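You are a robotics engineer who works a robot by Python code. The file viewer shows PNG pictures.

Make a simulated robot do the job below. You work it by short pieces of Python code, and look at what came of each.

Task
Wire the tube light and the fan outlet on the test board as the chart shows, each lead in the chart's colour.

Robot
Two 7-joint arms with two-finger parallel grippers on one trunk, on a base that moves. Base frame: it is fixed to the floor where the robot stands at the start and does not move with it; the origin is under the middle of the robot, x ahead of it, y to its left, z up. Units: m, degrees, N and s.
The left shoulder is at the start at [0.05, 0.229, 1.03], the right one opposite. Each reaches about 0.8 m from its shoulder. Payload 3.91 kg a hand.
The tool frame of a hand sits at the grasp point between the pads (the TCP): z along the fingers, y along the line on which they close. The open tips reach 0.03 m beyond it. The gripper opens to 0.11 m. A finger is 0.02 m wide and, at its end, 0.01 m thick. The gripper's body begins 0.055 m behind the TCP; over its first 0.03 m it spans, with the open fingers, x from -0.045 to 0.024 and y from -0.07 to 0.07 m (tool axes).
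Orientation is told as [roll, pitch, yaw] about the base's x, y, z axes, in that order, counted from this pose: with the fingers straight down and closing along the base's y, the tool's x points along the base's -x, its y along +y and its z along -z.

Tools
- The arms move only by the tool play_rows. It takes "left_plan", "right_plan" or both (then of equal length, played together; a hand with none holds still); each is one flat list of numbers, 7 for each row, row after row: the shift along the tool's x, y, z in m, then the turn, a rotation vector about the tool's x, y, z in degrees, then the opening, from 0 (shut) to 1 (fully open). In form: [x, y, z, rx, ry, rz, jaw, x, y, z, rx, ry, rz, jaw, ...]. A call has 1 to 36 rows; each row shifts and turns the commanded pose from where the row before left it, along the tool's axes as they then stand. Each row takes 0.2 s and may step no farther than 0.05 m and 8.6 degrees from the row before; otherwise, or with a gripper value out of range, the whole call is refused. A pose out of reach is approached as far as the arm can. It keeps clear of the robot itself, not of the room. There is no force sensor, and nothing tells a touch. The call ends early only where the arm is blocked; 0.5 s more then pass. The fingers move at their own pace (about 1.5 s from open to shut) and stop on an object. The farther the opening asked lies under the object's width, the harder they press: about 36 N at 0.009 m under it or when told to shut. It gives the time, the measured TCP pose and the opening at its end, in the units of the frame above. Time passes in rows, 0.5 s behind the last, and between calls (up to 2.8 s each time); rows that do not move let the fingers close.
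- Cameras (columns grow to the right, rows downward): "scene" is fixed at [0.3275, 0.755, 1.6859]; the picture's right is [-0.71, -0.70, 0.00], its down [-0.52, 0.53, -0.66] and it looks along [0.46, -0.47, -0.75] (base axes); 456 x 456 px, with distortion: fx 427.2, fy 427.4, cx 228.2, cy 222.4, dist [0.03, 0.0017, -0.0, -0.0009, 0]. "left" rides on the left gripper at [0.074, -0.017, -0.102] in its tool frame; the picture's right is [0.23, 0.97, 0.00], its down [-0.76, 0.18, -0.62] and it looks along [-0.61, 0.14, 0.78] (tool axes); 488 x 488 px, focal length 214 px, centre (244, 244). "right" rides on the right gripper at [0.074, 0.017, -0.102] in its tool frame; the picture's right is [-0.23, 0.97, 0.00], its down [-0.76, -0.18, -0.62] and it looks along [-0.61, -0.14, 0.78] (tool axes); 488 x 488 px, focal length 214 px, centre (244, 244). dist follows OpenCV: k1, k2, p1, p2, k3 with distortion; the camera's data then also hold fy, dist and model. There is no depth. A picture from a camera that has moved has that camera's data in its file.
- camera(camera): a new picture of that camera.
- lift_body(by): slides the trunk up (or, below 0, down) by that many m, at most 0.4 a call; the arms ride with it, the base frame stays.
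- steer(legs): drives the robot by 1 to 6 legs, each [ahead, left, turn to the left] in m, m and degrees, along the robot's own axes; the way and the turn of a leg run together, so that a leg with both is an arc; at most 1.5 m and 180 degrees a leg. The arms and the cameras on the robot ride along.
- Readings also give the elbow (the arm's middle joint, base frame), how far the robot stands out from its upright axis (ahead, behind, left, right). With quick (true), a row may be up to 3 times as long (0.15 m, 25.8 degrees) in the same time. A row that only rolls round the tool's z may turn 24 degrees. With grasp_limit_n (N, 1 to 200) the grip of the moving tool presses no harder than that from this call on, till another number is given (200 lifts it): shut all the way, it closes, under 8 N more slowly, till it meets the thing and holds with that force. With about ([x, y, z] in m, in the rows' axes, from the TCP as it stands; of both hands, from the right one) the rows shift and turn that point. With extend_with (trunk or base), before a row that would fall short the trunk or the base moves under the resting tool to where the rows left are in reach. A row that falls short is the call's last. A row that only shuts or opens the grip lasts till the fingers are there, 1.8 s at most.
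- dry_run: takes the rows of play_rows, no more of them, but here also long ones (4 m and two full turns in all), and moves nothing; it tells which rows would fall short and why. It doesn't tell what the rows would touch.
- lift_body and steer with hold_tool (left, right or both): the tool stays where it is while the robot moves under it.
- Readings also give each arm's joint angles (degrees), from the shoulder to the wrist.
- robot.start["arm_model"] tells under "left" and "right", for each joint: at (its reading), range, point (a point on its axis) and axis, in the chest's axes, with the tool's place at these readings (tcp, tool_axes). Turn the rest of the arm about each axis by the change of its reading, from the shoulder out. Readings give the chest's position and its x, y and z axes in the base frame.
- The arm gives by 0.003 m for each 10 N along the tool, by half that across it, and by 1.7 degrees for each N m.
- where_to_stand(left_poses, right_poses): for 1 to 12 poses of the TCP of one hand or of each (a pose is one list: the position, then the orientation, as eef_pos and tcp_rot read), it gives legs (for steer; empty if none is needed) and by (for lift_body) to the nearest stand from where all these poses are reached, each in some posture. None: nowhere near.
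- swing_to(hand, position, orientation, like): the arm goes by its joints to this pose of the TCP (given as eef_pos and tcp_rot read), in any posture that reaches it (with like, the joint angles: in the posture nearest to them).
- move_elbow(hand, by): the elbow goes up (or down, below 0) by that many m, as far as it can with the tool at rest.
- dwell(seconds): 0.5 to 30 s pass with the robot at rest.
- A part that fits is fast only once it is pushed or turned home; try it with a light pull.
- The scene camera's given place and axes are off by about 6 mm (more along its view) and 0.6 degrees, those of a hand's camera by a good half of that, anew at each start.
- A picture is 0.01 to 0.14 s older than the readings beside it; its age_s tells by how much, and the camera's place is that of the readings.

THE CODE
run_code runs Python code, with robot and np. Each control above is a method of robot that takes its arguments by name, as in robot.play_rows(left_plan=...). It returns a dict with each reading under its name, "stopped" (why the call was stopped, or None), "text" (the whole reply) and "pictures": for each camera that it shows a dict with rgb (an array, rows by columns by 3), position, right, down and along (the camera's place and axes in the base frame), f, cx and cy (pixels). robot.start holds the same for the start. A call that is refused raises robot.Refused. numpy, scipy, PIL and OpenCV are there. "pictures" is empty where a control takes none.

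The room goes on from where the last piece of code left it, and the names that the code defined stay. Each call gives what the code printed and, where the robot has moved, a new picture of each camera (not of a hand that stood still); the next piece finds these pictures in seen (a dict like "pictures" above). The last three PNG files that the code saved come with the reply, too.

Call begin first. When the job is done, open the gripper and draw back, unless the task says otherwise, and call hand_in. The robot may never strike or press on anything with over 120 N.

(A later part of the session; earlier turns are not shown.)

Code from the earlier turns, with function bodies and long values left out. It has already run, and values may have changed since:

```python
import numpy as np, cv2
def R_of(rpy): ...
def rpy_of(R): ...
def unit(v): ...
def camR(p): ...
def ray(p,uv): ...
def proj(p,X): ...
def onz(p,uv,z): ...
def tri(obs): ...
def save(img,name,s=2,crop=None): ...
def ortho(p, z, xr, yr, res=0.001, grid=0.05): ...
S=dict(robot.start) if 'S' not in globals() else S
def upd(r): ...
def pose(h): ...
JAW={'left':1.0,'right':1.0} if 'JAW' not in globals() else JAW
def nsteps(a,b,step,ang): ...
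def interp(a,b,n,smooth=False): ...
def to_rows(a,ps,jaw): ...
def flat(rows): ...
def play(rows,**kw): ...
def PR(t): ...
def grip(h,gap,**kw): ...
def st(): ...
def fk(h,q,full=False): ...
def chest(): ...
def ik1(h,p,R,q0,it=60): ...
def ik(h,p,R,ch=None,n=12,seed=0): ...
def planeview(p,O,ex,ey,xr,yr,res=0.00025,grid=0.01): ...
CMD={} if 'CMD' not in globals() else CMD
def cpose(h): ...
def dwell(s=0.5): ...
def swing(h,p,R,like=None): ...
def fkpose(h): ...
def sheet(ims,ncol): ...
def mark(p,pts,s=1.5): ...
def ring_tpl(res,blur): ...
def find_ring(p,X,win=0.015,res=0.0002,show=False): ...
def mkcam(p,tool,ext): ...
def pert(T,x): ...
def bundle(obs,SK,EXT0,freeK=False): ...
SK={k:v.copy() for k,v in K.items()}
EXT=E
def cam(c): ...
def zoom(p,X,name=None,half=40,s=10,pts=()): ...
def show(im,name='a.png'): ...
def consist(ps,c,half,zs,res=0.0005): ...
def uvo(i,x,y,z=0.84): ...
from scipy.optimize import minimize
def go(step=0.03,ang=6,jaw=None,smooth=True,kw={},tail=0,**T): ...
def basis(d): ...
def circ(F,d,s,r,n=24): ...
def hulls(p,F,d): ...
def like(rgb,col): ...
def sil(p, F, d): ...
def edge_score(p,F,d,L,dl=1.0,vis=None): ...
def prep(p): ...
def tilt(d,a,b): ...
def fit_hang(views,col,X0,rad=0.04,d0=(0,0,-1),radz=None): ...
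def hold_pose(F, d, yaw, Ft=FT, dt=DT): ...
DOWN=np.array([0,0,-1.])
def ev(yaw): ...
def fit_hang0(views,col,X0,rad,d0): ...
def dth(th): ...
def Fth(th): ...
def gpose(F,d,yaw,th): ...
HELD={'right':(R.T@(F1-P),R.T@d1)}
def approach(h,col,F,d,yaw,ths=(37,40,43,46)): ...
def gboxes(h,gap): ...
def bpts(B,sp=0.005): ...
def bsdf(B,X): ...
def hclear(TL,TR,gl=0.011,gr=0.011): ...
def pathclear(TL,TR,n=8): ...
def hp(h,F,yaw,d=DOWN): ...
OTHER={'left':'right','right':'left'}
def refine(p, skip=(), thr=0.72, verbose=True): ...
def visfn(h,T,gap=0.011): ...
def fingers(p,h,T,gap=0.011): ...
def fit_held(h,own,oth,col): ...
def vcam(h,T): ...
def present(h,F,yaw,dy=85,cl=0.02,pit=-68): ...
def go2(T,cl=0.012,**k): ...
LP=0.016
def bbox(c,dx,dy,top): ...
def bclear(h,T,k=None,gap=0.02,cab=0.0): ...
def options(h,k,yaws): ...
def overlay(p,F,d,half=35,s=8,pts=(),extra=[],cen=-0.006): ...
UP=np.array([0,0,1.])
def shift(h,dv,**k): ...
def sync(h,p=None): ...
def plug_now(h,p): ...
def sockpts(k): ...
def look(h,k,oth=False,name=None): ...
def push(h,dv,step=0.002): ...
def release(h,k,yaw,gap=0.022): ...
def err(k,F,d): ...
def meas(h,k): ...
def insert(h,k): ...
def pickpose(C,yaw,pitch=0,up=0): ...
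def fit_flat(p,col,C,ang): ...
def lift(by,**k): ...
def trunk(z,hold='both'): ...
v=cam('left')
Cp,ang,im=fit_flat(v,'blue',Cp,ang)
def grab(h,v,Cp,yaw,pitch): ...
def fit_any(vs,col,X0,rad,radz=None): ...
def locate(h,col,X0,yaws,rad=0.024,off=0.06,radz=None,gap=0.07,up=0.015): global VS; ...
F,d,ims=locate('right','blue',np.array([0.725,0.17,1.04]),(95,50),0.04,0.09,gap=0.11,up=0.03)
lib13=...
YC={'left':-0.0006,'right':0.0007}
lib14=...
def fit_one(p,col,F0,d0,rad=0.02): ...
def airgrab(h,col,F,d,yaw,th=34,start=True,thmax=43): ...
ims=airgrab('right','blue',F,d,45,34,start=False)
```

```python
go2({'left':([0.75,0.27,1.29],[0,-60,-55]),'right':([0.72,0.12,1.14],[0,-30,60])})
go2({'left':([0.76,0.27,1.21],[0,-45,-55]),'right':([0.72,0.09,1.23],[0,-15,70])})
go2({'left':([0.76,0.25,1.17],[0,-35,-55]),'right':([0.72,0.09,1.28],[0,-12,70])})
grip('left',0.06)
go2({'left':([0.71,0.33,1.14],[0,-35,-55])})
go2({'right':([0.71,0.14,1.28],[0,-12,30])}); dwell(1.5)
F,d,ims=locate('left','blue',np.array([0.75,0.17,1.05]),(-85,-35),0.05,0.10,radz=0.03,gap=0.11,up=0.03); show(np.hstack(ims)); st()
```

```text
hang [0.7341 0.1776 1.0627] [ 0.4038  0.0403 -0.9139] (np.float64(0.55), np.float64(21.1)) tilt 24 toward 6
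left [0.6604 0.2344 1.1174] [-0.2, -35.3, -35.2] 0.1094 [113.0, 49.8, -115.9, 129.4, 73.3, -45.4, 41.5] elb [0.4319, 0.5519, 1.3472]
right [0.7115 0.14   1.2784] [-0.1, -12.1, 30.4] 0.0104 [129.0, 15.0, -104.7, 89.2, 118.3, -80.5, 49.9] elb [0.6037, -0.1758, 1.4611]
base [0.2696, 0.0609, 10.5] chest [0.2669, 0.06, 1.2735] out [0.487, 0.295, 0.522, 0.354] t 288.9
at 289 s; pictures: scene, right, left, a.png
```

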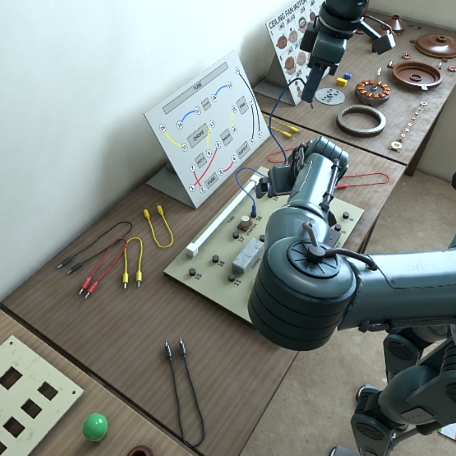

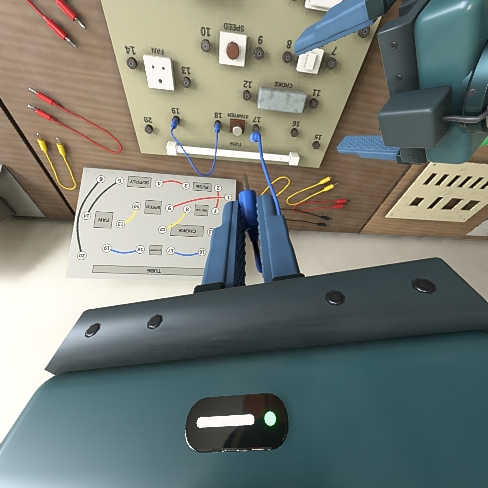

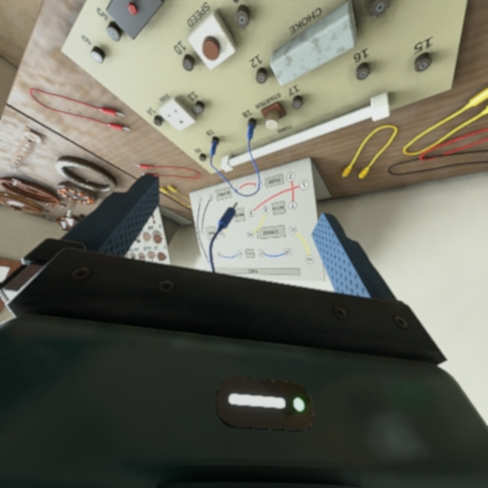

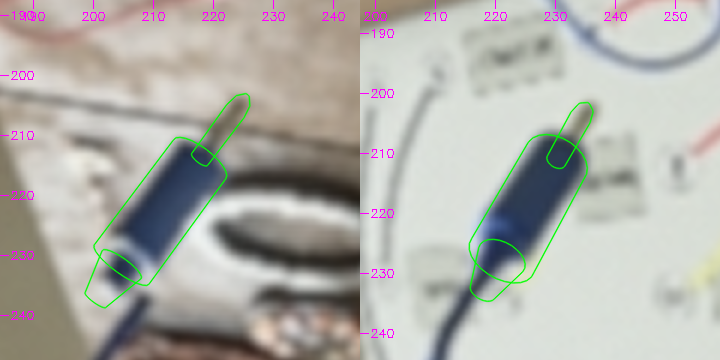

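```python
F,d,ims=locate('left','blue',F,(-90,-25),0.016,0.05,gap=0.07,up=0.02)
show(np.hstack(ims))
```

```text
hang [0.7556 0.1698 1.0546] [ 0.4687  0.0912 -0.8787] (np.float64(0.58), np.float64(24.2)) tilt 29 toward 11
at 297 s; pictures: scene, left, a.png
```

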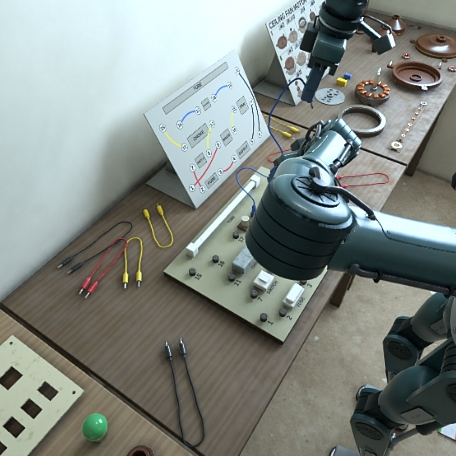

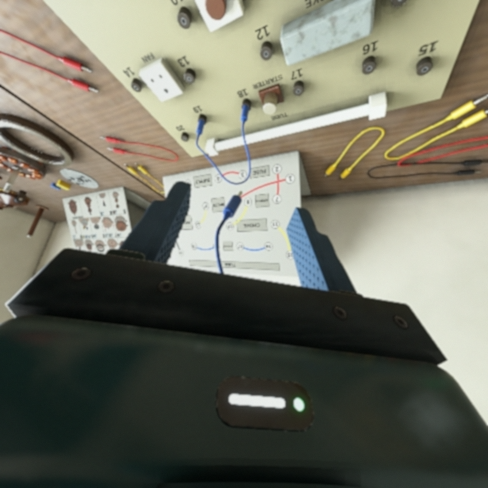

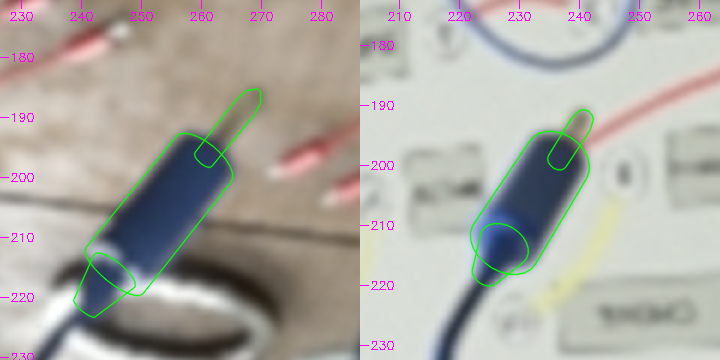

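```python
lib14+=r'''
def motion(h,X,n=4,half=22):
    ims=[]
    for i in range(n):
        dwell(0.5+0.13*(i%3)); p=cam(h); 
        if i==0: u=np.round(proj(p,X)).astype(int)
        ims.append(p['rgb'][max(0,u[1]-half):u[1]+half,max(0,u[0]-half):u[0]+half].astype(np.float32).mean(2))
    return ims
def cen(p,col,X,half=25):
    u=np.round(proj(p,X)).astype(int); L=like(p['rgb'],col)[max(0,u[1]-half):u[1]+half,max(0,u[0]-half):u[0]+half]; L=np.where(L>0.3,L,0)
    y,x=np.mgrid[:L.shape[0],:L.shape[1]]; return np.array([(L*x).sum(),(L*y).sum()])/(L.sum()+1e-6)
'''
open('lib14.py','w').write(lib14); exec(lib14)
ps=[]
for i in range(6):
    dwell(0.5+0.13*(i%3)); ps.append(cam('left'))
show(np.hstack([overlay(p,F,d,25,5) for p in ps]))
```

```text
at 300 s; pictures: scene, a.png
```

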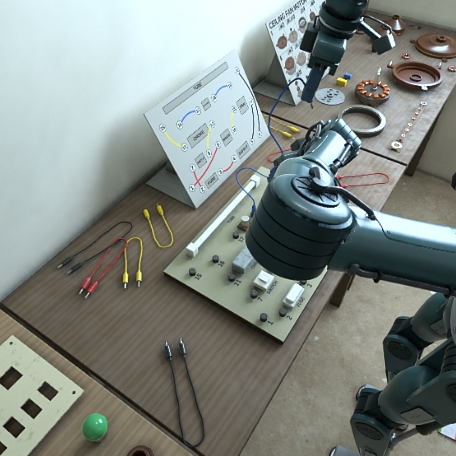

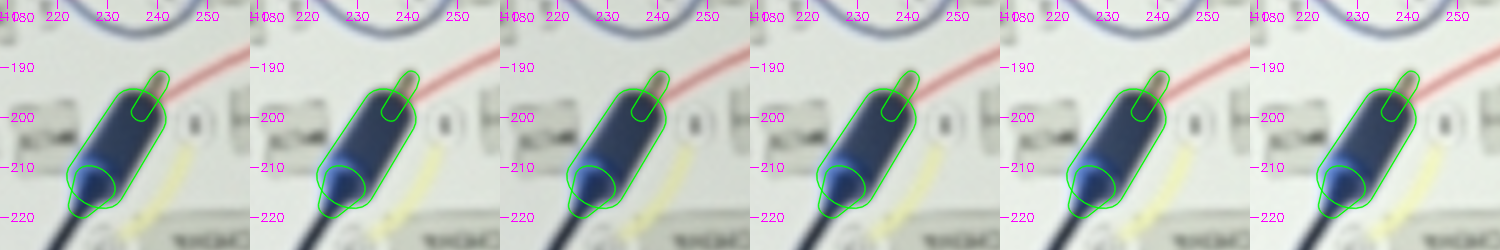

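```python
ims=airgrab('left','blue',F,d,-45,31); show(np.hstack(ims)); st()
```

```text
th 31 in-hand off [-3.4  1.6  8. ] moved [ 6.3 -3.9 -2.7] (0.98, 28.5)
th 34 in-hand off [-3.8  1.3  6.7] moved [ 7.6 -4.3 -2.3] (0.99, 29.3)
th 37 in-hand off [-4.7  1.6  8.7] moved [ 9.6 -6.8 -2.1] (0.97, 31.0)
th 40 in-hand off [-4.5  1.5  9.7] moved [11.3 -8.  -2.6] (1.0, 31.3)
th 43 in-hand off [-5.3  2.  10.7] moved [12.7 -9.6 -2.7] (0.99, 31.8)
th 43 in-hand off [-0.3  0.3  0.7] moved [11.5 -9.1 -2.1] (1.0, 32.2)
gap 0.0107 [ 0.011  -0.0006  0.0347] 42.6
left [0.7428 0.1693 1.0777] [40.4, -51.0, -78.5] 0.0107 [97.1, 36.6, -118.2, 119.2, 10.0, -37.0, 64.1] elb [0.4975, 0.509, 1.2959]
right [0.7099 0.1392 1.2786] [-0.1, -12.1, 30.3] 0.0104 [129.3, 14.9, -104.4, 88.6, 118.6, -81.1, 49.5] elb [0.6042, -0.1729, 1.4565]
base [0.2696, 0.061, 10.5] chest [0.2666, 0.0587, 1.2695] out [0.52, 0.295, 0.469, 0.354] t 313.6
at 314 s; pictures: scene, left, a.png
```

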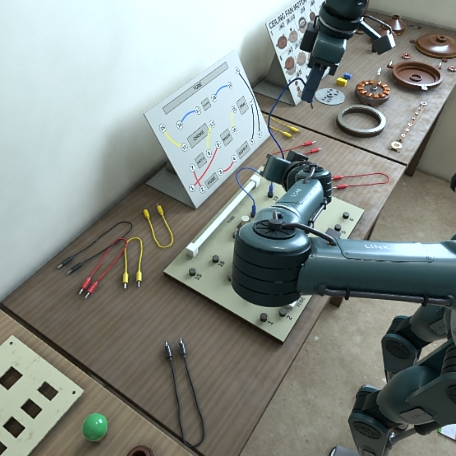

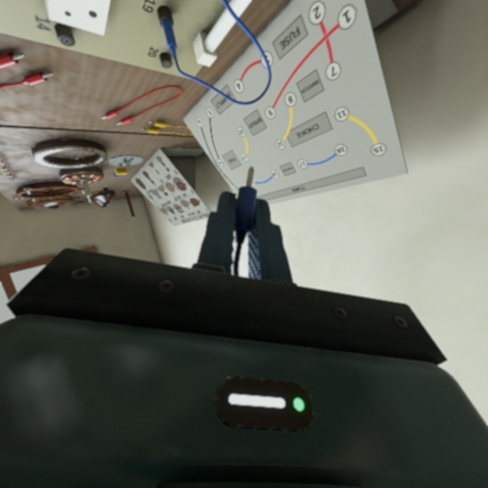

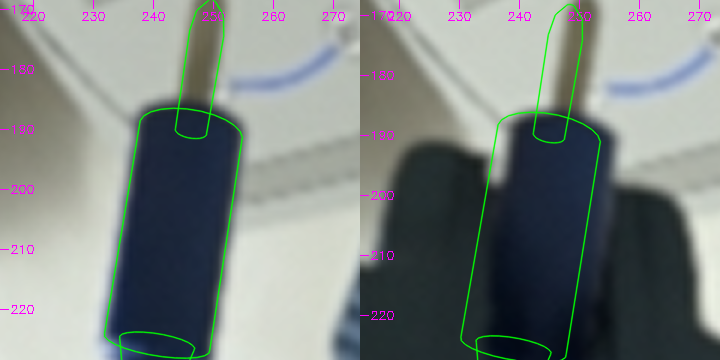

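```python
lib14+=r'''
def fit_perp(p,col,F0,d0):
    # the plug's offset across the line of sight only
    L=like(p['rgb'],col); prep(p); w=unit(F0-p['position']); a,b=basis(w)
    def un(x):
        dd=tilt(d0,x[2]*0.05,x[3]*0.05); return F0-0.012*d0+0.012*dd+(x[0]*a+x[1]*b)*0.001,dd
    x=np.array(max([(edge_score(p,*un([i,j,0,0]),L,2.5),(i,j,0,0)) for i in np.arange(-9,10,1.5) for j in np.arange(-9,10,1.5)])[1],float)
    for dl in(2.0,1.0):
        f=lambda y:-edge_score(p,*un(y),L,dl)+y[2]**2+y[3]**2
        s=minimize(f,x,method='Nelder-Mead',options=dict(initial_simplex=x+np.r_[np.zeros((1,4)),np.eye(4)*dl*0.5],xatol=0.02,fatol=0.01,maxfev=400)); x=s.x
    return (*un(x),round(float(-s.fun),1))
def airgrab(h,col,F,d,yaw,th=34,start=True,thmax=43):
    JAW[h]=0.045/0.11; sync(h); F0=F.copy()
    if start: go2({h:gpose(F-0.05*ev(yaw),d,yaw,th)})
    for it in range(5):
        go2({h:gpose(F,d,yaw,th)},step=0.012,ang=3); dwell(1.2)
        v=cam(h); F1,d1,sc=fit_perp(v,col,F0,d); ims=[overlay(v,F1,d1,30,6)]
        T=v['tool']; a=T[1].T@(F1-T[0]); dv=(a-Fth(th))*1000; w=unit(F0-v['position'])
        print('th',th,'in-hand off',dv.round(1),'moved',((F1-F0)*1000).round(1),'elev %.0f'%np.degrees(np.arcsin(-w[2])),sc)
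        if (F1-F0)[2]>0.0018 and -w[2]>0.2 and th<thmax: th+=3; continue
        if np.hypot(dv[0],dv[2])<1.6 and abs(dv[1])<3.5: break
        F=F+0.8*T[1]@dv/1000
    else:
        show(np.hstack(ims)); raise RuntimeError('plug displaced')
    grip(h,0.0); g=S[h+'_finger_gap']; b=T[1].T@d; a[1]=YC[h]; b[1]=0; HELD[h]=(a,unit(b))
    print('gap',g,a,np.degrees(np.arctan2(b[0],b[2])).round(1))
    v=cam(h); ims.append(overlay(v,*plug_now(h,v),30,6))
    if not 0.0085<g<0.013: show(np.hstack(ims)); raise RuntimeError('bad grip')
    return ims
'''
open('lib14.py','w').write(lib14); exec(lib14)
grip('left',0.05); HELD.pop('left')
go2({'left':gpose(F-0.05*ev(-45),d,-45,36)},step=0.015); dwell(1.5)
F,d,ims=locate('left','blue',F,(-90,-25),0.016,0.05,gap=0.07,up=0.02)
ims+=airgrab('left','blue',F,d,-45,31); show(np.hstack(ims)); st()
```

```text
hang [0.7576 0.1698 1.0546] [ 0.4586  0.0733 -0.8856] (np.float64(0.62), np.float64(25.3)) tilt 28 toward 9
th 31 in-hand off [-0.3  0.4 -0.1] moved [-0.2 -0.5  0.2] elev 15 29.1
gap 0.0105 [ 0.01   -0.0006  0.0346] 30.8
left [0.7358 0.1727 1.0831] [31.3, -42.0, -67.4] 0.0105 [72.4, 37.9, -83.8, 119.7, 36.1, -59.0, 25.4] elb [0.4809, 0.5113, 1.1969]
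right [0.7099 0.1393 1.2786] [0.0, -12.0, 30.3] 0.0103 [129.2, 15.0, -104.4, 88.7, 118.5, -81.0, 49.6] elb [0.6049, -0.1719, 1.4603]
base [0.2696, 0.061, 10.5] chest [0.2674, 0.0606, 1.2714] out [0.514, 0.295, 0.464, 0.354] t 330.8
at 331 s; pictures: scene, left, a.png
```

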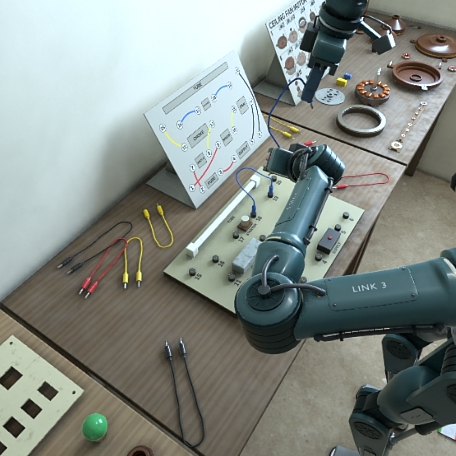

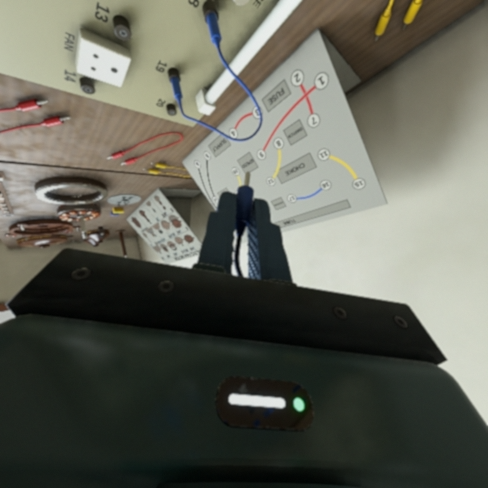

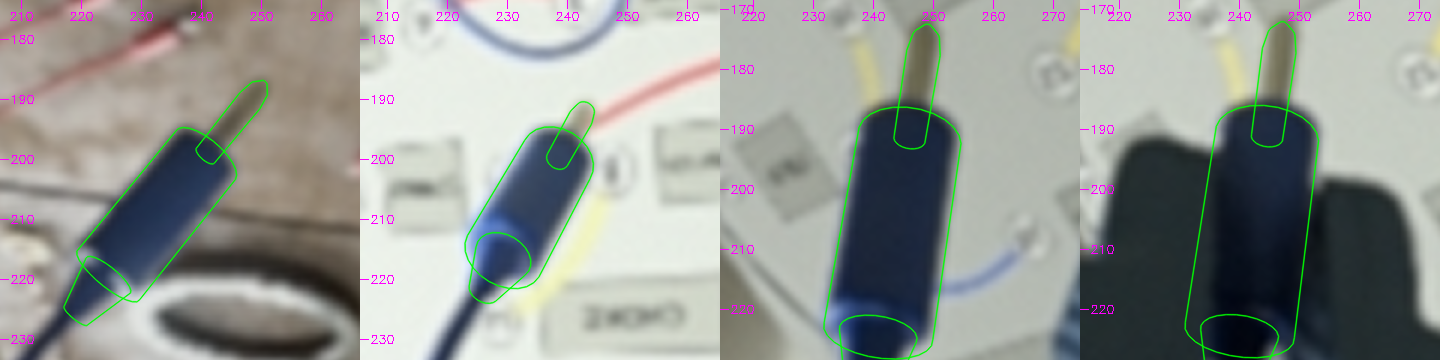

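```python
lib15=r'''
def measure(col,c=(0.72,0.12),z=1.03,first=True):
    c=np.array([c[0],c[1],z]); N=lambda:{'left':hp('left',c+[0,0.08,0.03],-32),'right':hp('right',c+[0.01,-0.08,0.03],53)}
    if first: go2({'left':hp('left',c+[0.02,0.10,0.01],-35),'right':(c+[0.0,-0.05,0.19],[0,-22,45])})
    go2(N()); ims=[]
    for h,F,yaw in(('left',c+[0.01,0.03,0],-30),('right',c+[0.01,-0.03,0],52)):
        go2(present(h,F,yaw),tail=2); dwell(0.6); own=refine(cam(h),verbose=False); oth=refine(cam(OTHER[h]),verbose=False)
        H,im=fit_held(h,own,oth,col); HELD[h]=H; ims+=im; sync(h,own); LASTV[h]=(own,oth)
        go2(N())
    return ims
LASTV={}
ARCS=[] if 'ARCS' not in globals() else ARCS
def arcpts(a,b,top):
    t=np.linspace(0,np.pi,25)[:,None]; m=(SK[a]+SK[b])/2; return m+(SK[a]-m)*np.cos(t)+UP*(0.033+(top-0.864)*np.sin(t))
def aclear(h,T,gap=0.02):
    if not ARCS: return 1.0
    return bsdf(gboxes(h,gap),(np.vstack([arcpts(*a) for a in ARCS])-T[0])@T[1]).min()
def options(h,k,yaws):
    for y in yaws:
        T=hp(h,SK[k],y); s=ik(h,*T,n=1)
        print(h,k,'yaw',y,'clear %.0f, arcs %.0f'%(bclear(h,T,k)*1000,aclear(h,T)*1000),s[0][:2] if s else None)
'''
open('lib15.py','w').write(lib15); exec(lib15)
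ARCS.append((18,19,0.96))
ims=measure('blue',(0.70,0.16)); show(np.hstack(ims)); st()
options('left',16,(-60,-40,-20,0)); options('right',17,(0,20,40,60))
```

```text
held left [ 0.0108 -0.0006  0.0353] th 30.9 change [0.75 0.   0.64 0.08] score 28.5
held right [0.0099 0.0004 0.034 ] th 35.6 change [ 0.33 -0.25 -1.75 -0.96] score 27.5
left [0.6919 0.2443 1.0946] [0.0, -31.0, -32.1] 0.0105 [79.6, 48.3, -80.3, 120.8, 69.4, -68.2, 31.2] elb [0.4478, 0.55, 1.2335]
right [0.704  0.0694 1.0933] [-0.3, -35.3, 53.0] 0.0103 [114.6, 39.5, -121.7, 126.0, 65.0, -42.2, 56.8] elb [0.6185, -0.2952, 1.363]
base [0.2696, 0.0609, 10.5] chest [0.2657, 0.0599, 1.2702] out [0.485, 0.295, 0.51, 0.483] t 342.6
left 16 yaw -60 clear 17, arcs 165 (54.0, array([ 54.,  31., -70.,  63.,  88., -54., -52.]))
left 16 yaw -40 clear 17, arcs 162 (58.0, array([ 54.,  35., -76.,  73.,  73., -45., -17.]))
left 16 yaw -20 clear 17, arcs 146 (58.0, array([ 52.,  35., -77.,  80.,  51., -46.,  19.]))
left 16 yaw 0 clear 17, arcs 128 (56.0, array([ 52.,  33., -77.,  83.,  36., -55.,  49.]))
right 17 yaw 0 clear 10, arcs 48 (17.0, array([ 56.,  -6., -87.,  54.,  21., -69.,  85.]))
right 17 yaw 20 clear 8, arcs 28 (25.0, array([ 56.,   2., -87.,  64.,  25., -59.,  68.]))
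right 17 yaw 40 clear 6, arcs 13 (31.0, array([ 57.,   8., -88.,  66.,  36., -47.,  45.]))
right 17 yaw 60 clear 6, arcs -4 (34.0, array([ 60.,  11., -89.,  63.,  59., -38.,  10.]))
at 343 s; pictures: scene, right, left, a.png
```

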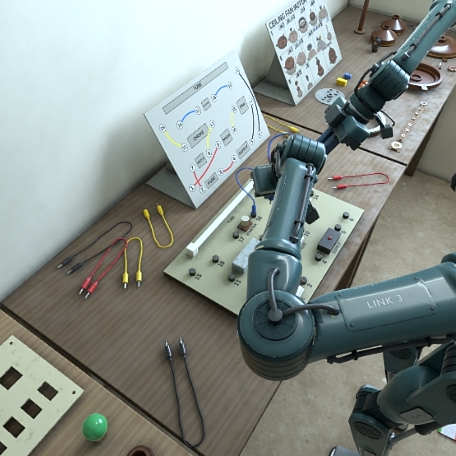

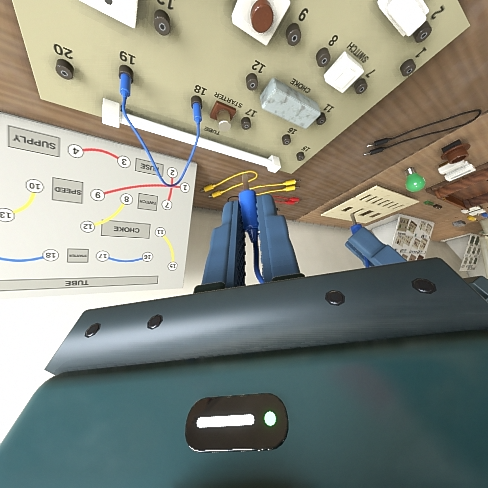

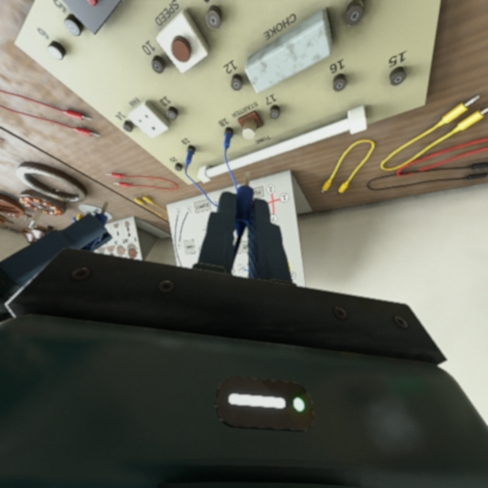

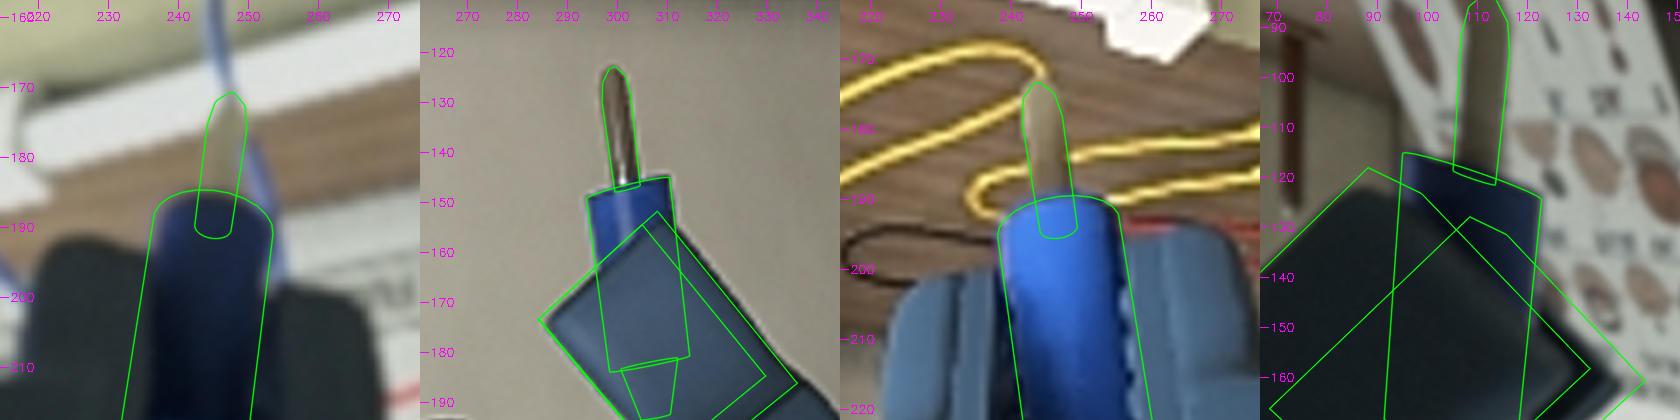

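```python
lib15+=r'''
def waitpose(h,k,yaw,yo,zs=(0.06,0.075,0.09,0.11,0.13,0.15)):
    o=OTHER[h]; Th=[hp(h,SK[k]+dv,yaw) for dv in([0,0,0],[0,0,0.03])]; c=[]
    for a in(0.04,0.055,0.07,0.09,0.11):
        for b in(0.06,0.04,0.02,0.0):
            for z in zs: c.append((a+z*1.2+0.3*(0.06-b),SK[k]-a*ev(yo)+b*ev(yaw)+[0,0,z]))
    for _,F in sorted(c,key=lambda t:t[0]):
        To=hp(o,F,yo)
        if aclear(o,To)>0.018 and min(hclear(*((T,To) if h=='left' else (To,T)),0.022,0.022) for T in Th)>0.016 and bclear(o,To)>0.02: print('wait',F,'dist %.3f'%np.linalg.norm(F-SK[k])); return To
def patharc(T,n=8):
    return min(aclear(h,t) for h in T for t in interp(cpose(h),T[h],n))
def go3(T,cl=0.0,**k):
    T={h:PR(t) for h,t in T.items()}; c=patharc(T)
    if c<cl: raise RuntimeError('arc in the way %.3f'%c)
    return go2(T,**k)
def up_(T,dz,back=0,yaw=0): return (T[0]+[0,0,dz]-back*ev(yaw),T[1])
def hover2(h,k,yaw,yo,top=0.16):
    o=OTHER[h]; To=waitpose(h,k,yaw,yo); Th=hp(h,SK[k]+[0,0,0.025],yaw)
    go3({h:up_(Th,top,0.01,yaw),o:up_(To,top-0.02,0.01,yo)}); go3({h:up_(Th,0.025),o:up_(To,0.02)},step=0.02); go3({h:Th,o:To},step=0.012)
'''
open('lib15.py','w').write(lib15); exec(lib15)
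hover2('right',17,25,-55)
p,F,d,ims=look('right',17,True); show(np.hstack(ims)); st()
```

```text
wait [0.8394 0.287  0.9058] dist 0.105
  refine right [12, 16] [-0.2 -1.   0.4] res 0.04
  tip-socket mm [ 0.04 -1.    8.84] F height 24.84 d [-0.005 -0.002 -1.   ] tool-cmd [ 0.3 -0.9 -0.1] gap 0.0103
  refine left [16] [ 0.3 -1.5  0.6] res 0.03
left [0.8343 0.2944 0.9391] [0.0, -30.8, -54.9] 0.0105 [65.7, 29.5, -78.8, 64.2, 90.5, -54.4, -38.8] elb [0.4993, 0.4712, 1.1629]
right [0.8072 0.2112 0.8885] [0.0, -35.3, 24.8] 0.0103 [80.0, -0.6, -122.3, 68.5, 48.5, -44.5, 85.8] elb [0.6518, -0.0813, 1.2079]
base [0.2696, 0.061, 10.5] chest [0.2665, 0.0606, 1.2732] out [0.648, 0.295, 0.432, 0.295] t 347.7
at 348 s; pictures: scene, right, left, a.png
```

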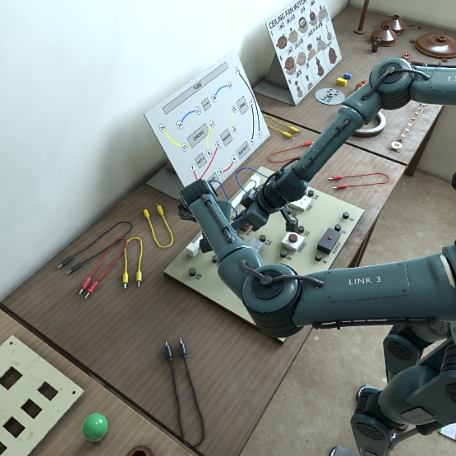

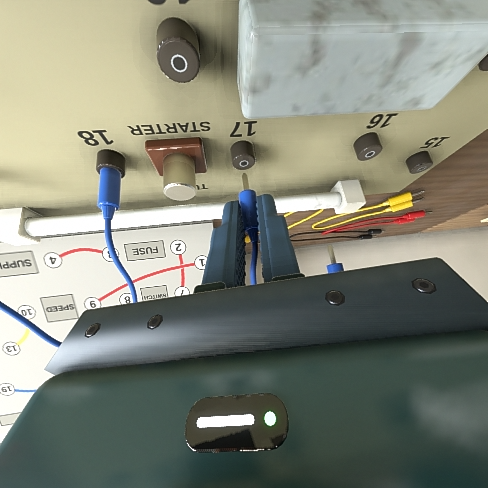

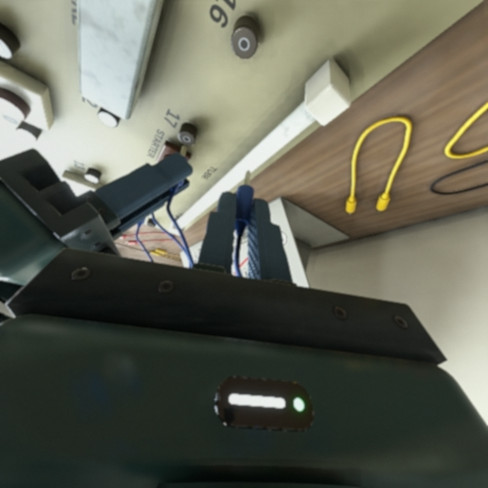

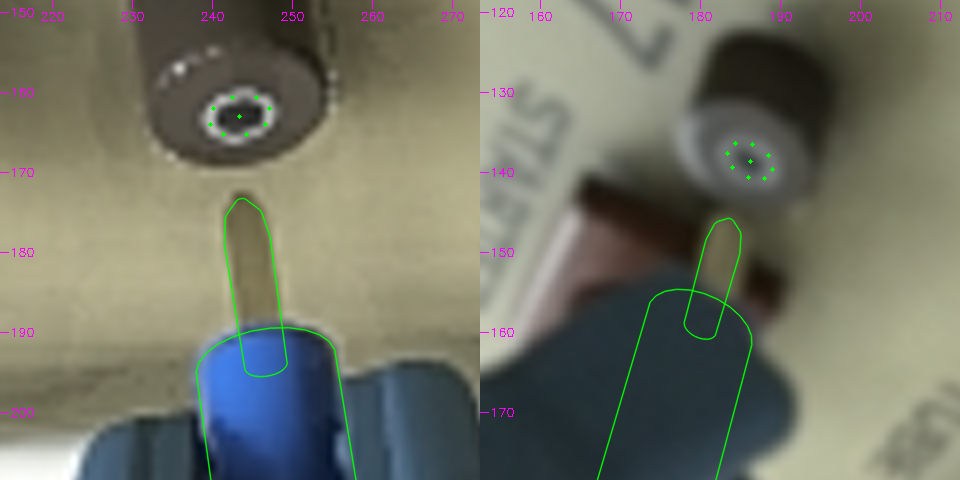

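```python
lib15+=r'''
def refit(h,k,col,w=0.6):
    dwell(0.5); p=refine(cam(h),verbose=False); q=refine(cam(OTHER[h]),verbose=False)
    H,ims=fit_held(h,p,q,col); a0,b0=HELD[h]
    t0=a0+LP*b0; t1=H[0]+LP*H[1]; print('  tip change mm',((t1-t0)*1000).round(2),list(p['rings']),list(q['rings']))
    if np.linalg.norm(t1-t0)<0.002: HELD[h]=(a0+w*(t1-t0),b0)
    F,d=plug_now(h,p)
    return [overlay(v,F,d,26,6,pts=sockpts(k),cen=0.012) for v in(p,q)]
'''
open('lib15.py','w').write(lib15); exec(lib15)
ims=refit('right',17,'blue'); show(np.hstack(ims),'b.png')
ims=insert('right',17); show(np.hstack(ims))
```

```text
held right [0.0099 0.0005 0.0348] th 36.0 change [ 0.03 -0.24  0.72  0.22] score 16.4
  tip change mm [0.13 0.02 0.65] [12, 16, 17] [16]
  align [-0.51  0.01  2.73] [12, 16]
  enter [-0.08 -0.2  -3.84] give 0.2
  mid [-0.23 -0.15 -9.65] give 2.3
  seat height -0.45 give 4.5
  pull: height 0.37 give -0.4 gap 0.0103
at 357 s; pictures: scene, right, b.png, a.png
```

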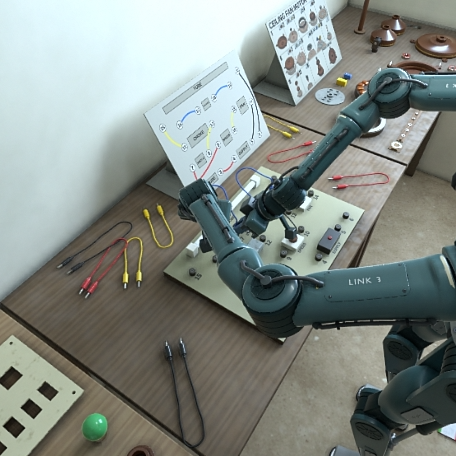

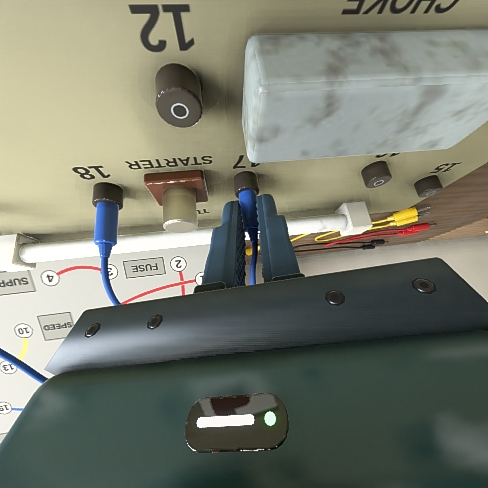

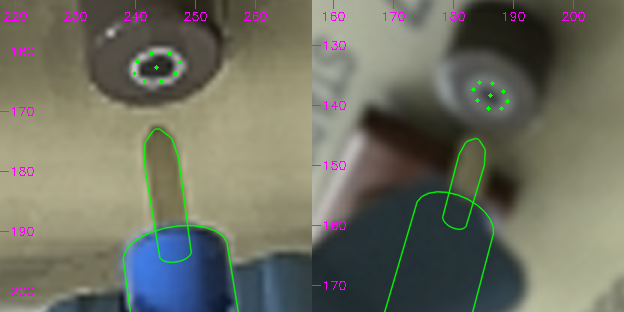

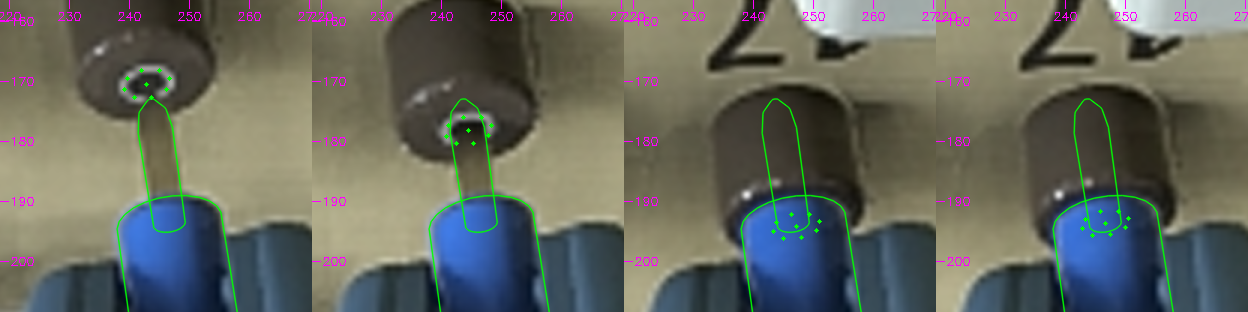

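```python
lib15+=r'''
def viewpose(o,k,yo,Th,yaw):
    c=[]
    for a in(0.19,0.21,0.23,0.26):
        for z in(0.12,0.14,0.16,0.18):
            for b in(0.03,0.0,0.05): c.append((a+z+0.2*abs(b-0.03),a,z,b))
    for _,a,z,b in sorted(c):
        Ro=R_of([0,-40,yo]); To=(SK[k]-a*ev(yo)+b*ev(yaw)+[0,0,z]-Ro@EXT[o][0],Ro)
        if aclear(o,To,0.03)>0.02 and min(hclear(*((T,To) if o=='right' else (To,T)),0.03,0.03) for T in (Th,up_(Th,0.04)))>0.02: return To
def second(h,k,yaw,yo,col):
    o=OTHER[h]; Th=hp(h,SK[k]+[0,0,0.025],yaw); To=viewpose(o,k,yo,hp(h,SK[k],yaw),yaw)
    if yo is not None and To is not None: go3({h:up_(Th,0.035),o:To},step=0.02)
    go3({h:Th},step=0.012)
    return refit(h,k,col)
'''
open('lib15.py','w').write(lib15); exec(lib15)
release('right',17,25)
ims=second('left',16,-45,35,'blue'); show(np.hstack(ims),'b.png')
ims=insert('left',16); show(np.hstack(ims))
```

```text
held left [ 0.0109 -0.0004  0.0352] th 32.2 change [ 0.08  0.23 -0.12  0.66] score 21.4
  tip change mm [ 0.39  0.23 -0.31] [11, 15, 16] [11, 12, 16]
  align [-0.18 -0.49  3.08] [11, 15]
  enter [ 0.09 -0.12 -3.32] give 0.7
  mid [ 0.08 -0.08 -9.73] give 2.3
  seat height 0.5 give 5.5
  pull: height 0.24 give -1.5 gap 0.0105
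at 371 s; pictures: scene, right, left, b.png, a.png
```

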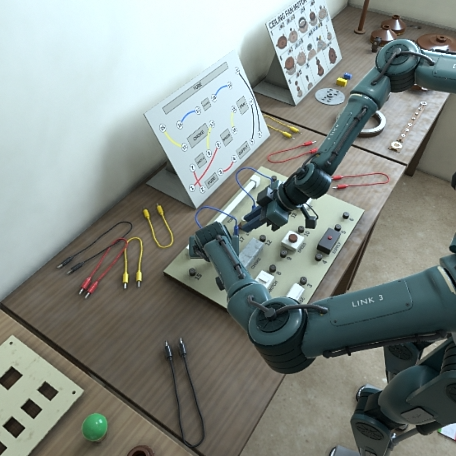

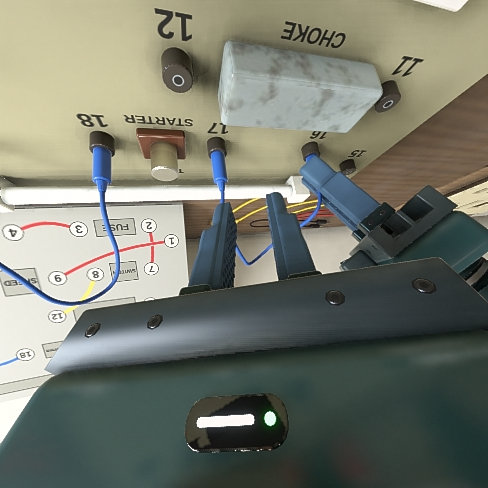

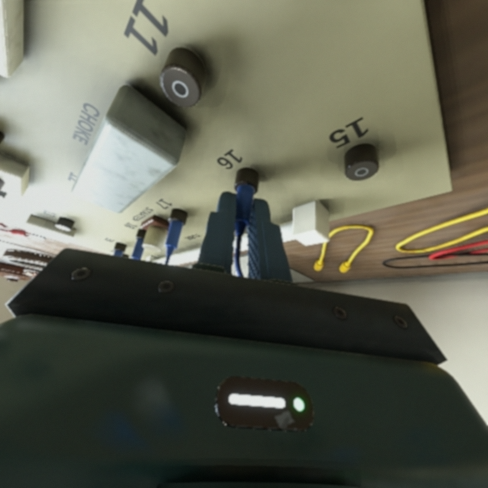

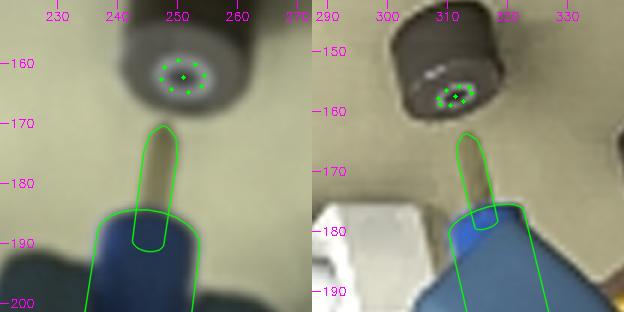

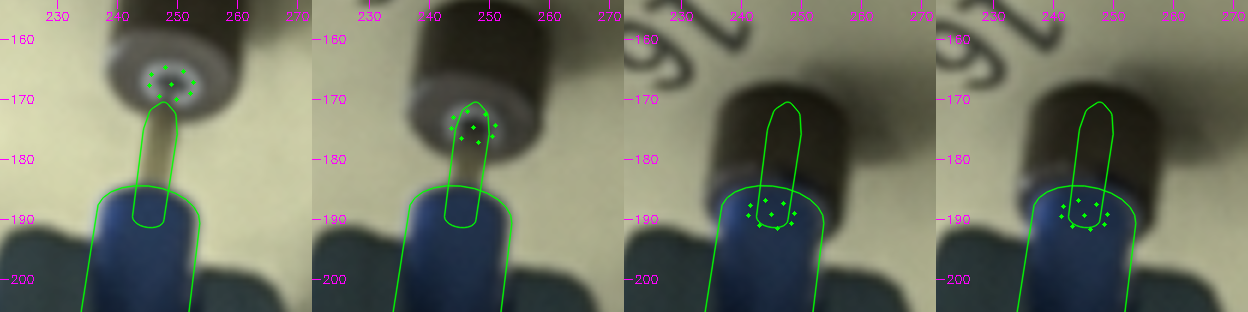

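```python
lib16=r'''
def walk(x,y,hd,**k):
    bx,by,bh=S['robot x, y, heading']; c,s=np.cos(np.radians(bh)),np.sin(np.radians(bh)); dx,dy=x-bx,y-by
    legs=[[float(c*dx+s*dy),float(-s*dx+c*dy),0.0]]
    if abs(hd-bh)>1.5: legs.append([0.0,0.0,float(hd-bh)])
    r=upd(robot.steer(legs=legs,**k))
    if not k.get('hold_tool'): CMD.clear()
    print('base',S['robot x, y, heading'],'edge distance %.3f'%((np.array([0.552,0.118])-S['robot x, y, heading'][:2])@[0.982,0.188]),r['text'].split('chest axes')[0].split('elbow')[-1][28:200] if 'bump' in r['text'] else '')
    return r
'''
open('lib16.py','w').write(lib16); exec(lib16)
release('left',16,-45); ARCS.append((16,17,0.96))
go3({'left':([0.72,0.40,1.06],[0,-25,-30]),'right':([0.70,0.02,1.06],[0,-25,35])})
r=walk(0.305,0.22,10.5); st()
s=cam('scene'); save(s['rgb'],'a.png',2.5,(130,130,456,456))
```

```text
base [0.3032, 0.2187, 10.5] edge distance 0.225 
left [0.7554 0.5563 1.059 ] [-0.3, -24.9, -30.3] 0.0225 [73.0, 60.9, -75.9, 104.1, 81.5, -66.1, 1.4] elb [0.4169, 0.7401, 1.2291]
right [0.7335 0.1764 1.0594] [-0.2, -24.8, 35.0] 0.0222 [114.1, 39.8, -125.6, 127.0, 67.5, -52.3, 70.2] elb [0.6572, -0.1373, 1.3635]
base [0.3032, 0.2187, 10.5] chest [0.3017, 0.2176, 1.2734] out [0.544, 0.295, 0.558, 0.485] t 378.9
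at 379 s; pictures: scene, right, left, a.png
```

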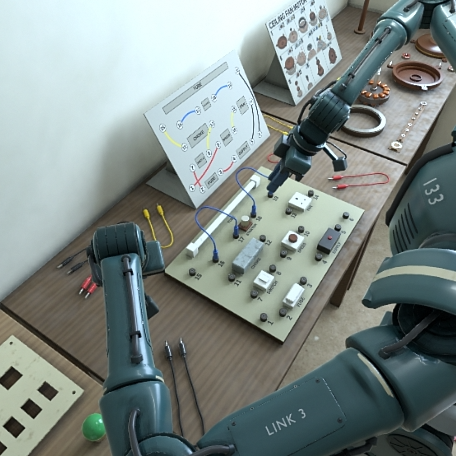

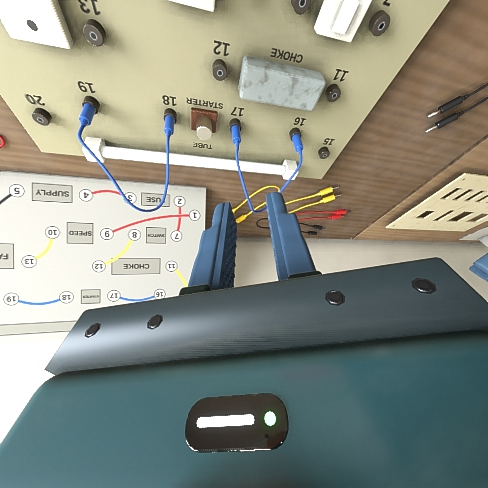

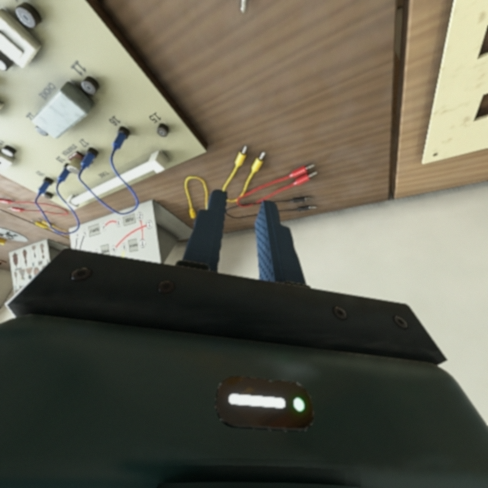

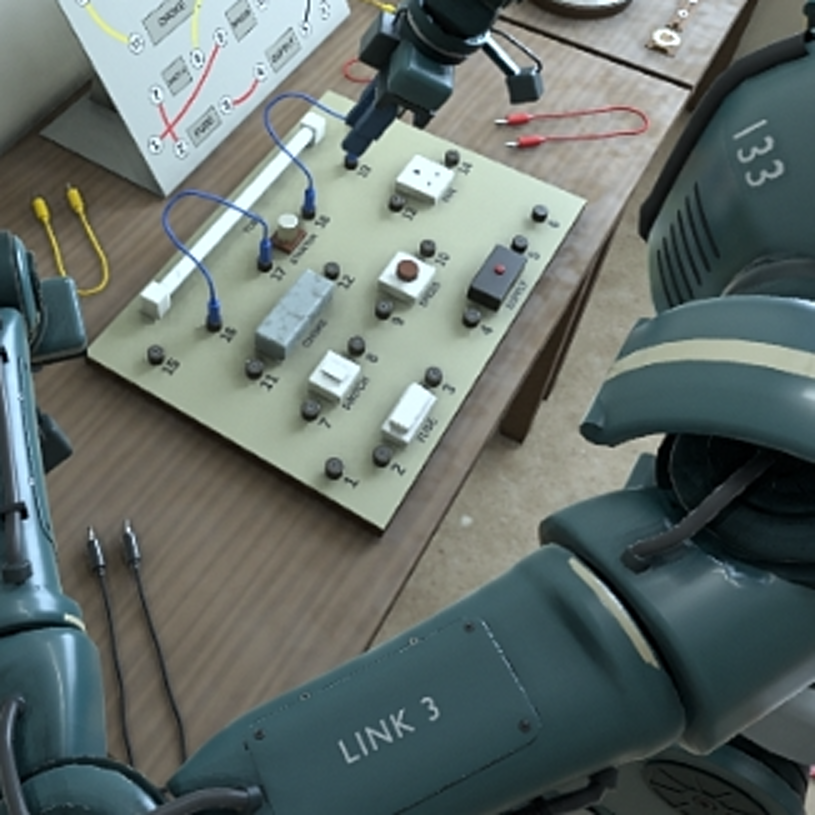

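```python
trunk(1.13)
Cp,ang=np.array([0.910,0.472]),142.4
print(ik('left',*pickpose(Cp,ang-180,-15),n=1))
JAW['left']=0.026/0.11
go3({'left':pickpose(Cp+[-0.04,0.02],ang-180,-15,0.14)}); dwell(0.5); vo=cam('left')
go3({'left':pickpose(Cp,ang-180,-15,0.045)}); dwell(0.5)
v=cam('left'); Cp,ang,im=fit_flat(v,'yellow',Cp,ang); show(im); st()
show(ortho(vo,0.803,(0.86,1.12),(0.26,0.64),0.0004,0.05),'b.png')
```

```text
[(41.0, array([ 73.,  18., -75.,  48.,  77., -71., -21.]), array([0.579, 0.579, 1.046]))]
flat [0.905  0.474  0.8058] 140.5 23.1
left [0.909  0.4744 0.8777] [-0.2, -15.1, -37.5] 0.0262 [79.1, 19.4, -79.9, 50.8, 82.8, -74.2, -18.1] elb [0.5827, 0.5867, 1.073]
right [0.7353 0.1764 1.0591] [-0.2, -24.8, 35.0] 0.0222 [131.2, 43.2, -114.3, 123.8, 97.4, -63.5, 53.6] elb [0.6124, -0.1613, 1.2784]
base [0.3032, 0.219, 10.5] chest [0.3019, 0.2175, 1.126] out [0.692, 0.295, 0.38, 0.496] t 386.0
at 386 s; pictures: scene, left, a.png, b.png
```

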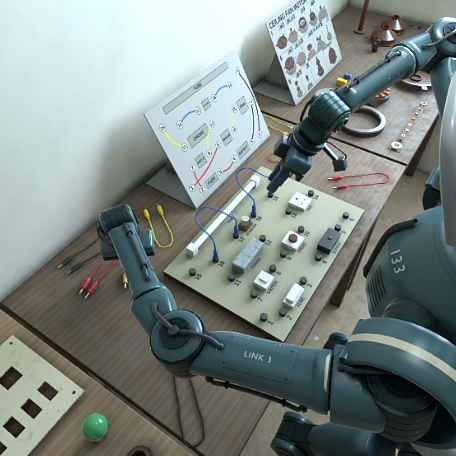

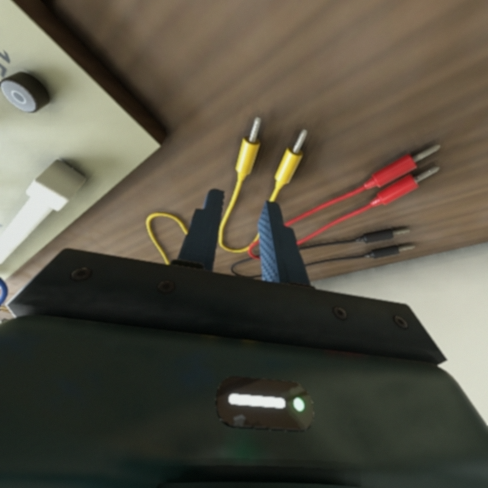

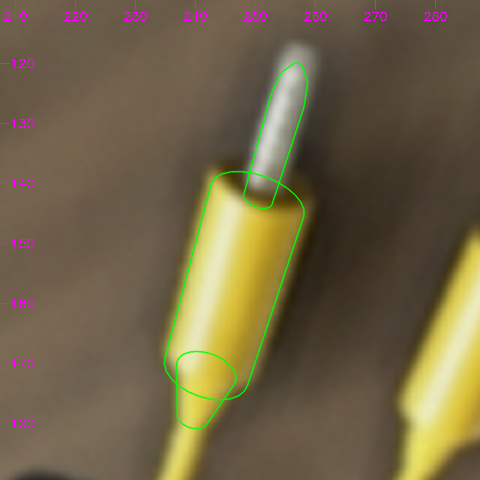

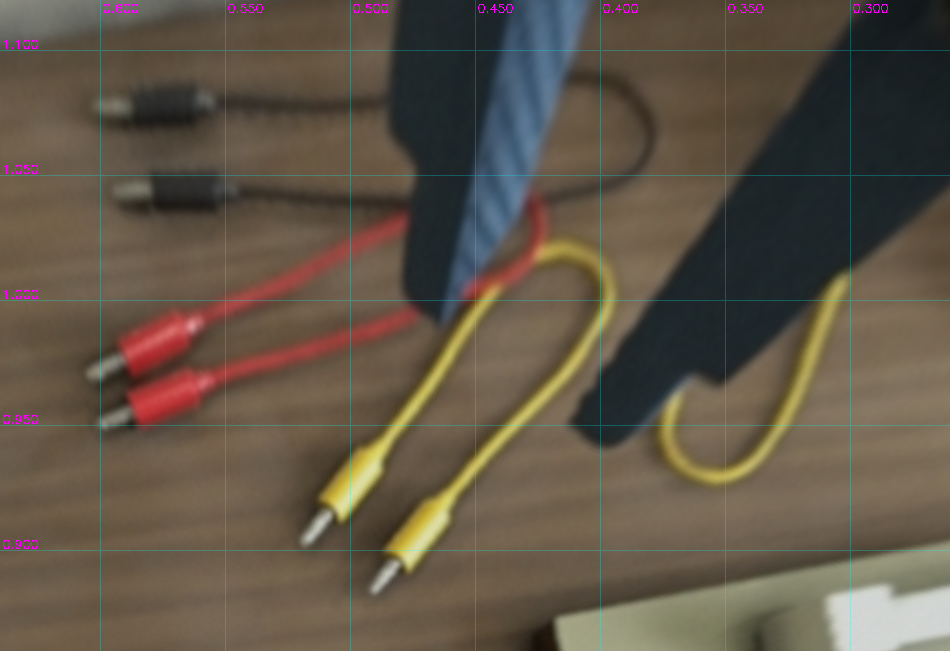

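```python
lib16+=r'''
def W(x,y,z):
    b=S['robot x, y, heading']; return np.array([x+b[0]-0.27,y+b[1]-0.061,z])
def grab(h,v,Cp,yaw,pitch,lift=0.05):
    sync(h,v)
    go(step=0.012,**{h:pickpose(Cp,yaw,pitch,0.01)}); go(step=0.005,tail=1,**{h:pickpose(Cp,yaw,pitch)})
    grip(h,0.0); g=S[h+'_finger_gap']; print('gap',g)
    if not 0.0085<g<0.013: raise RuntimeError('bad grip')
    shift(h,[0,0,lift],step=0.015)
'''
open('lib16.py','w').write(lib16); exec(lib16)
grab('left',v,Cp,ang-180,-15,0.012)
shift('left',[-0.10,0.03,0.01],step=0.015); va=cam('left')
go3({'left':([0.80,0.51,1.0],[0,-15,-40]),'right':(W(0.68,-0.10,1.08),[0,-30,60])},step=0.025)
trunk(1.27)
go3({'left':([0.76,0.50,1.22],[0,-20,-45])},step=0.025)
go3({'left':(W(0.70,0.21,1.30),[0,-20,-50])},step=0.02); dwell(2.5)
F,d,ims=locate('right','yellow',W(0.725,0.17,1.05),(95,50),0.05,0.10,gap=0.11,up=0.03); show(np.hstack(ims)); st()
```

```text
gap 0.0101
hang [0.7866 0.3159 1.0243] [-0.0136 -0.0222 -0.9997] (np.float64(0.9), np.float64(31.1)) tilt 1 toward -122
left [0.7326 0.3662 1.3005] [0.2, -20.2, -49.8] 0.0101 [103.1, 30.5, -67.7, 96.3, 101.8, -97.0, 10.4] elb [0.5421, 0.6419, 1.3399]
right [0.6859 0.244  1.1138] [0.0, -35.2, 50.1] 0.1094 [116.2, 35.5, -116.4, 134.3, 62.5, -51.0, 71.6] elb [0.6571, -0.1182, 1.3771]
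base [0.3032, 0.219, 10.5] chest [0.3026, 0.2175, 1.2683] out [0.501, 0.295, 0.44, 0.463] t 408.3
at 408 s; pictures: scene, right, left, a.png
```

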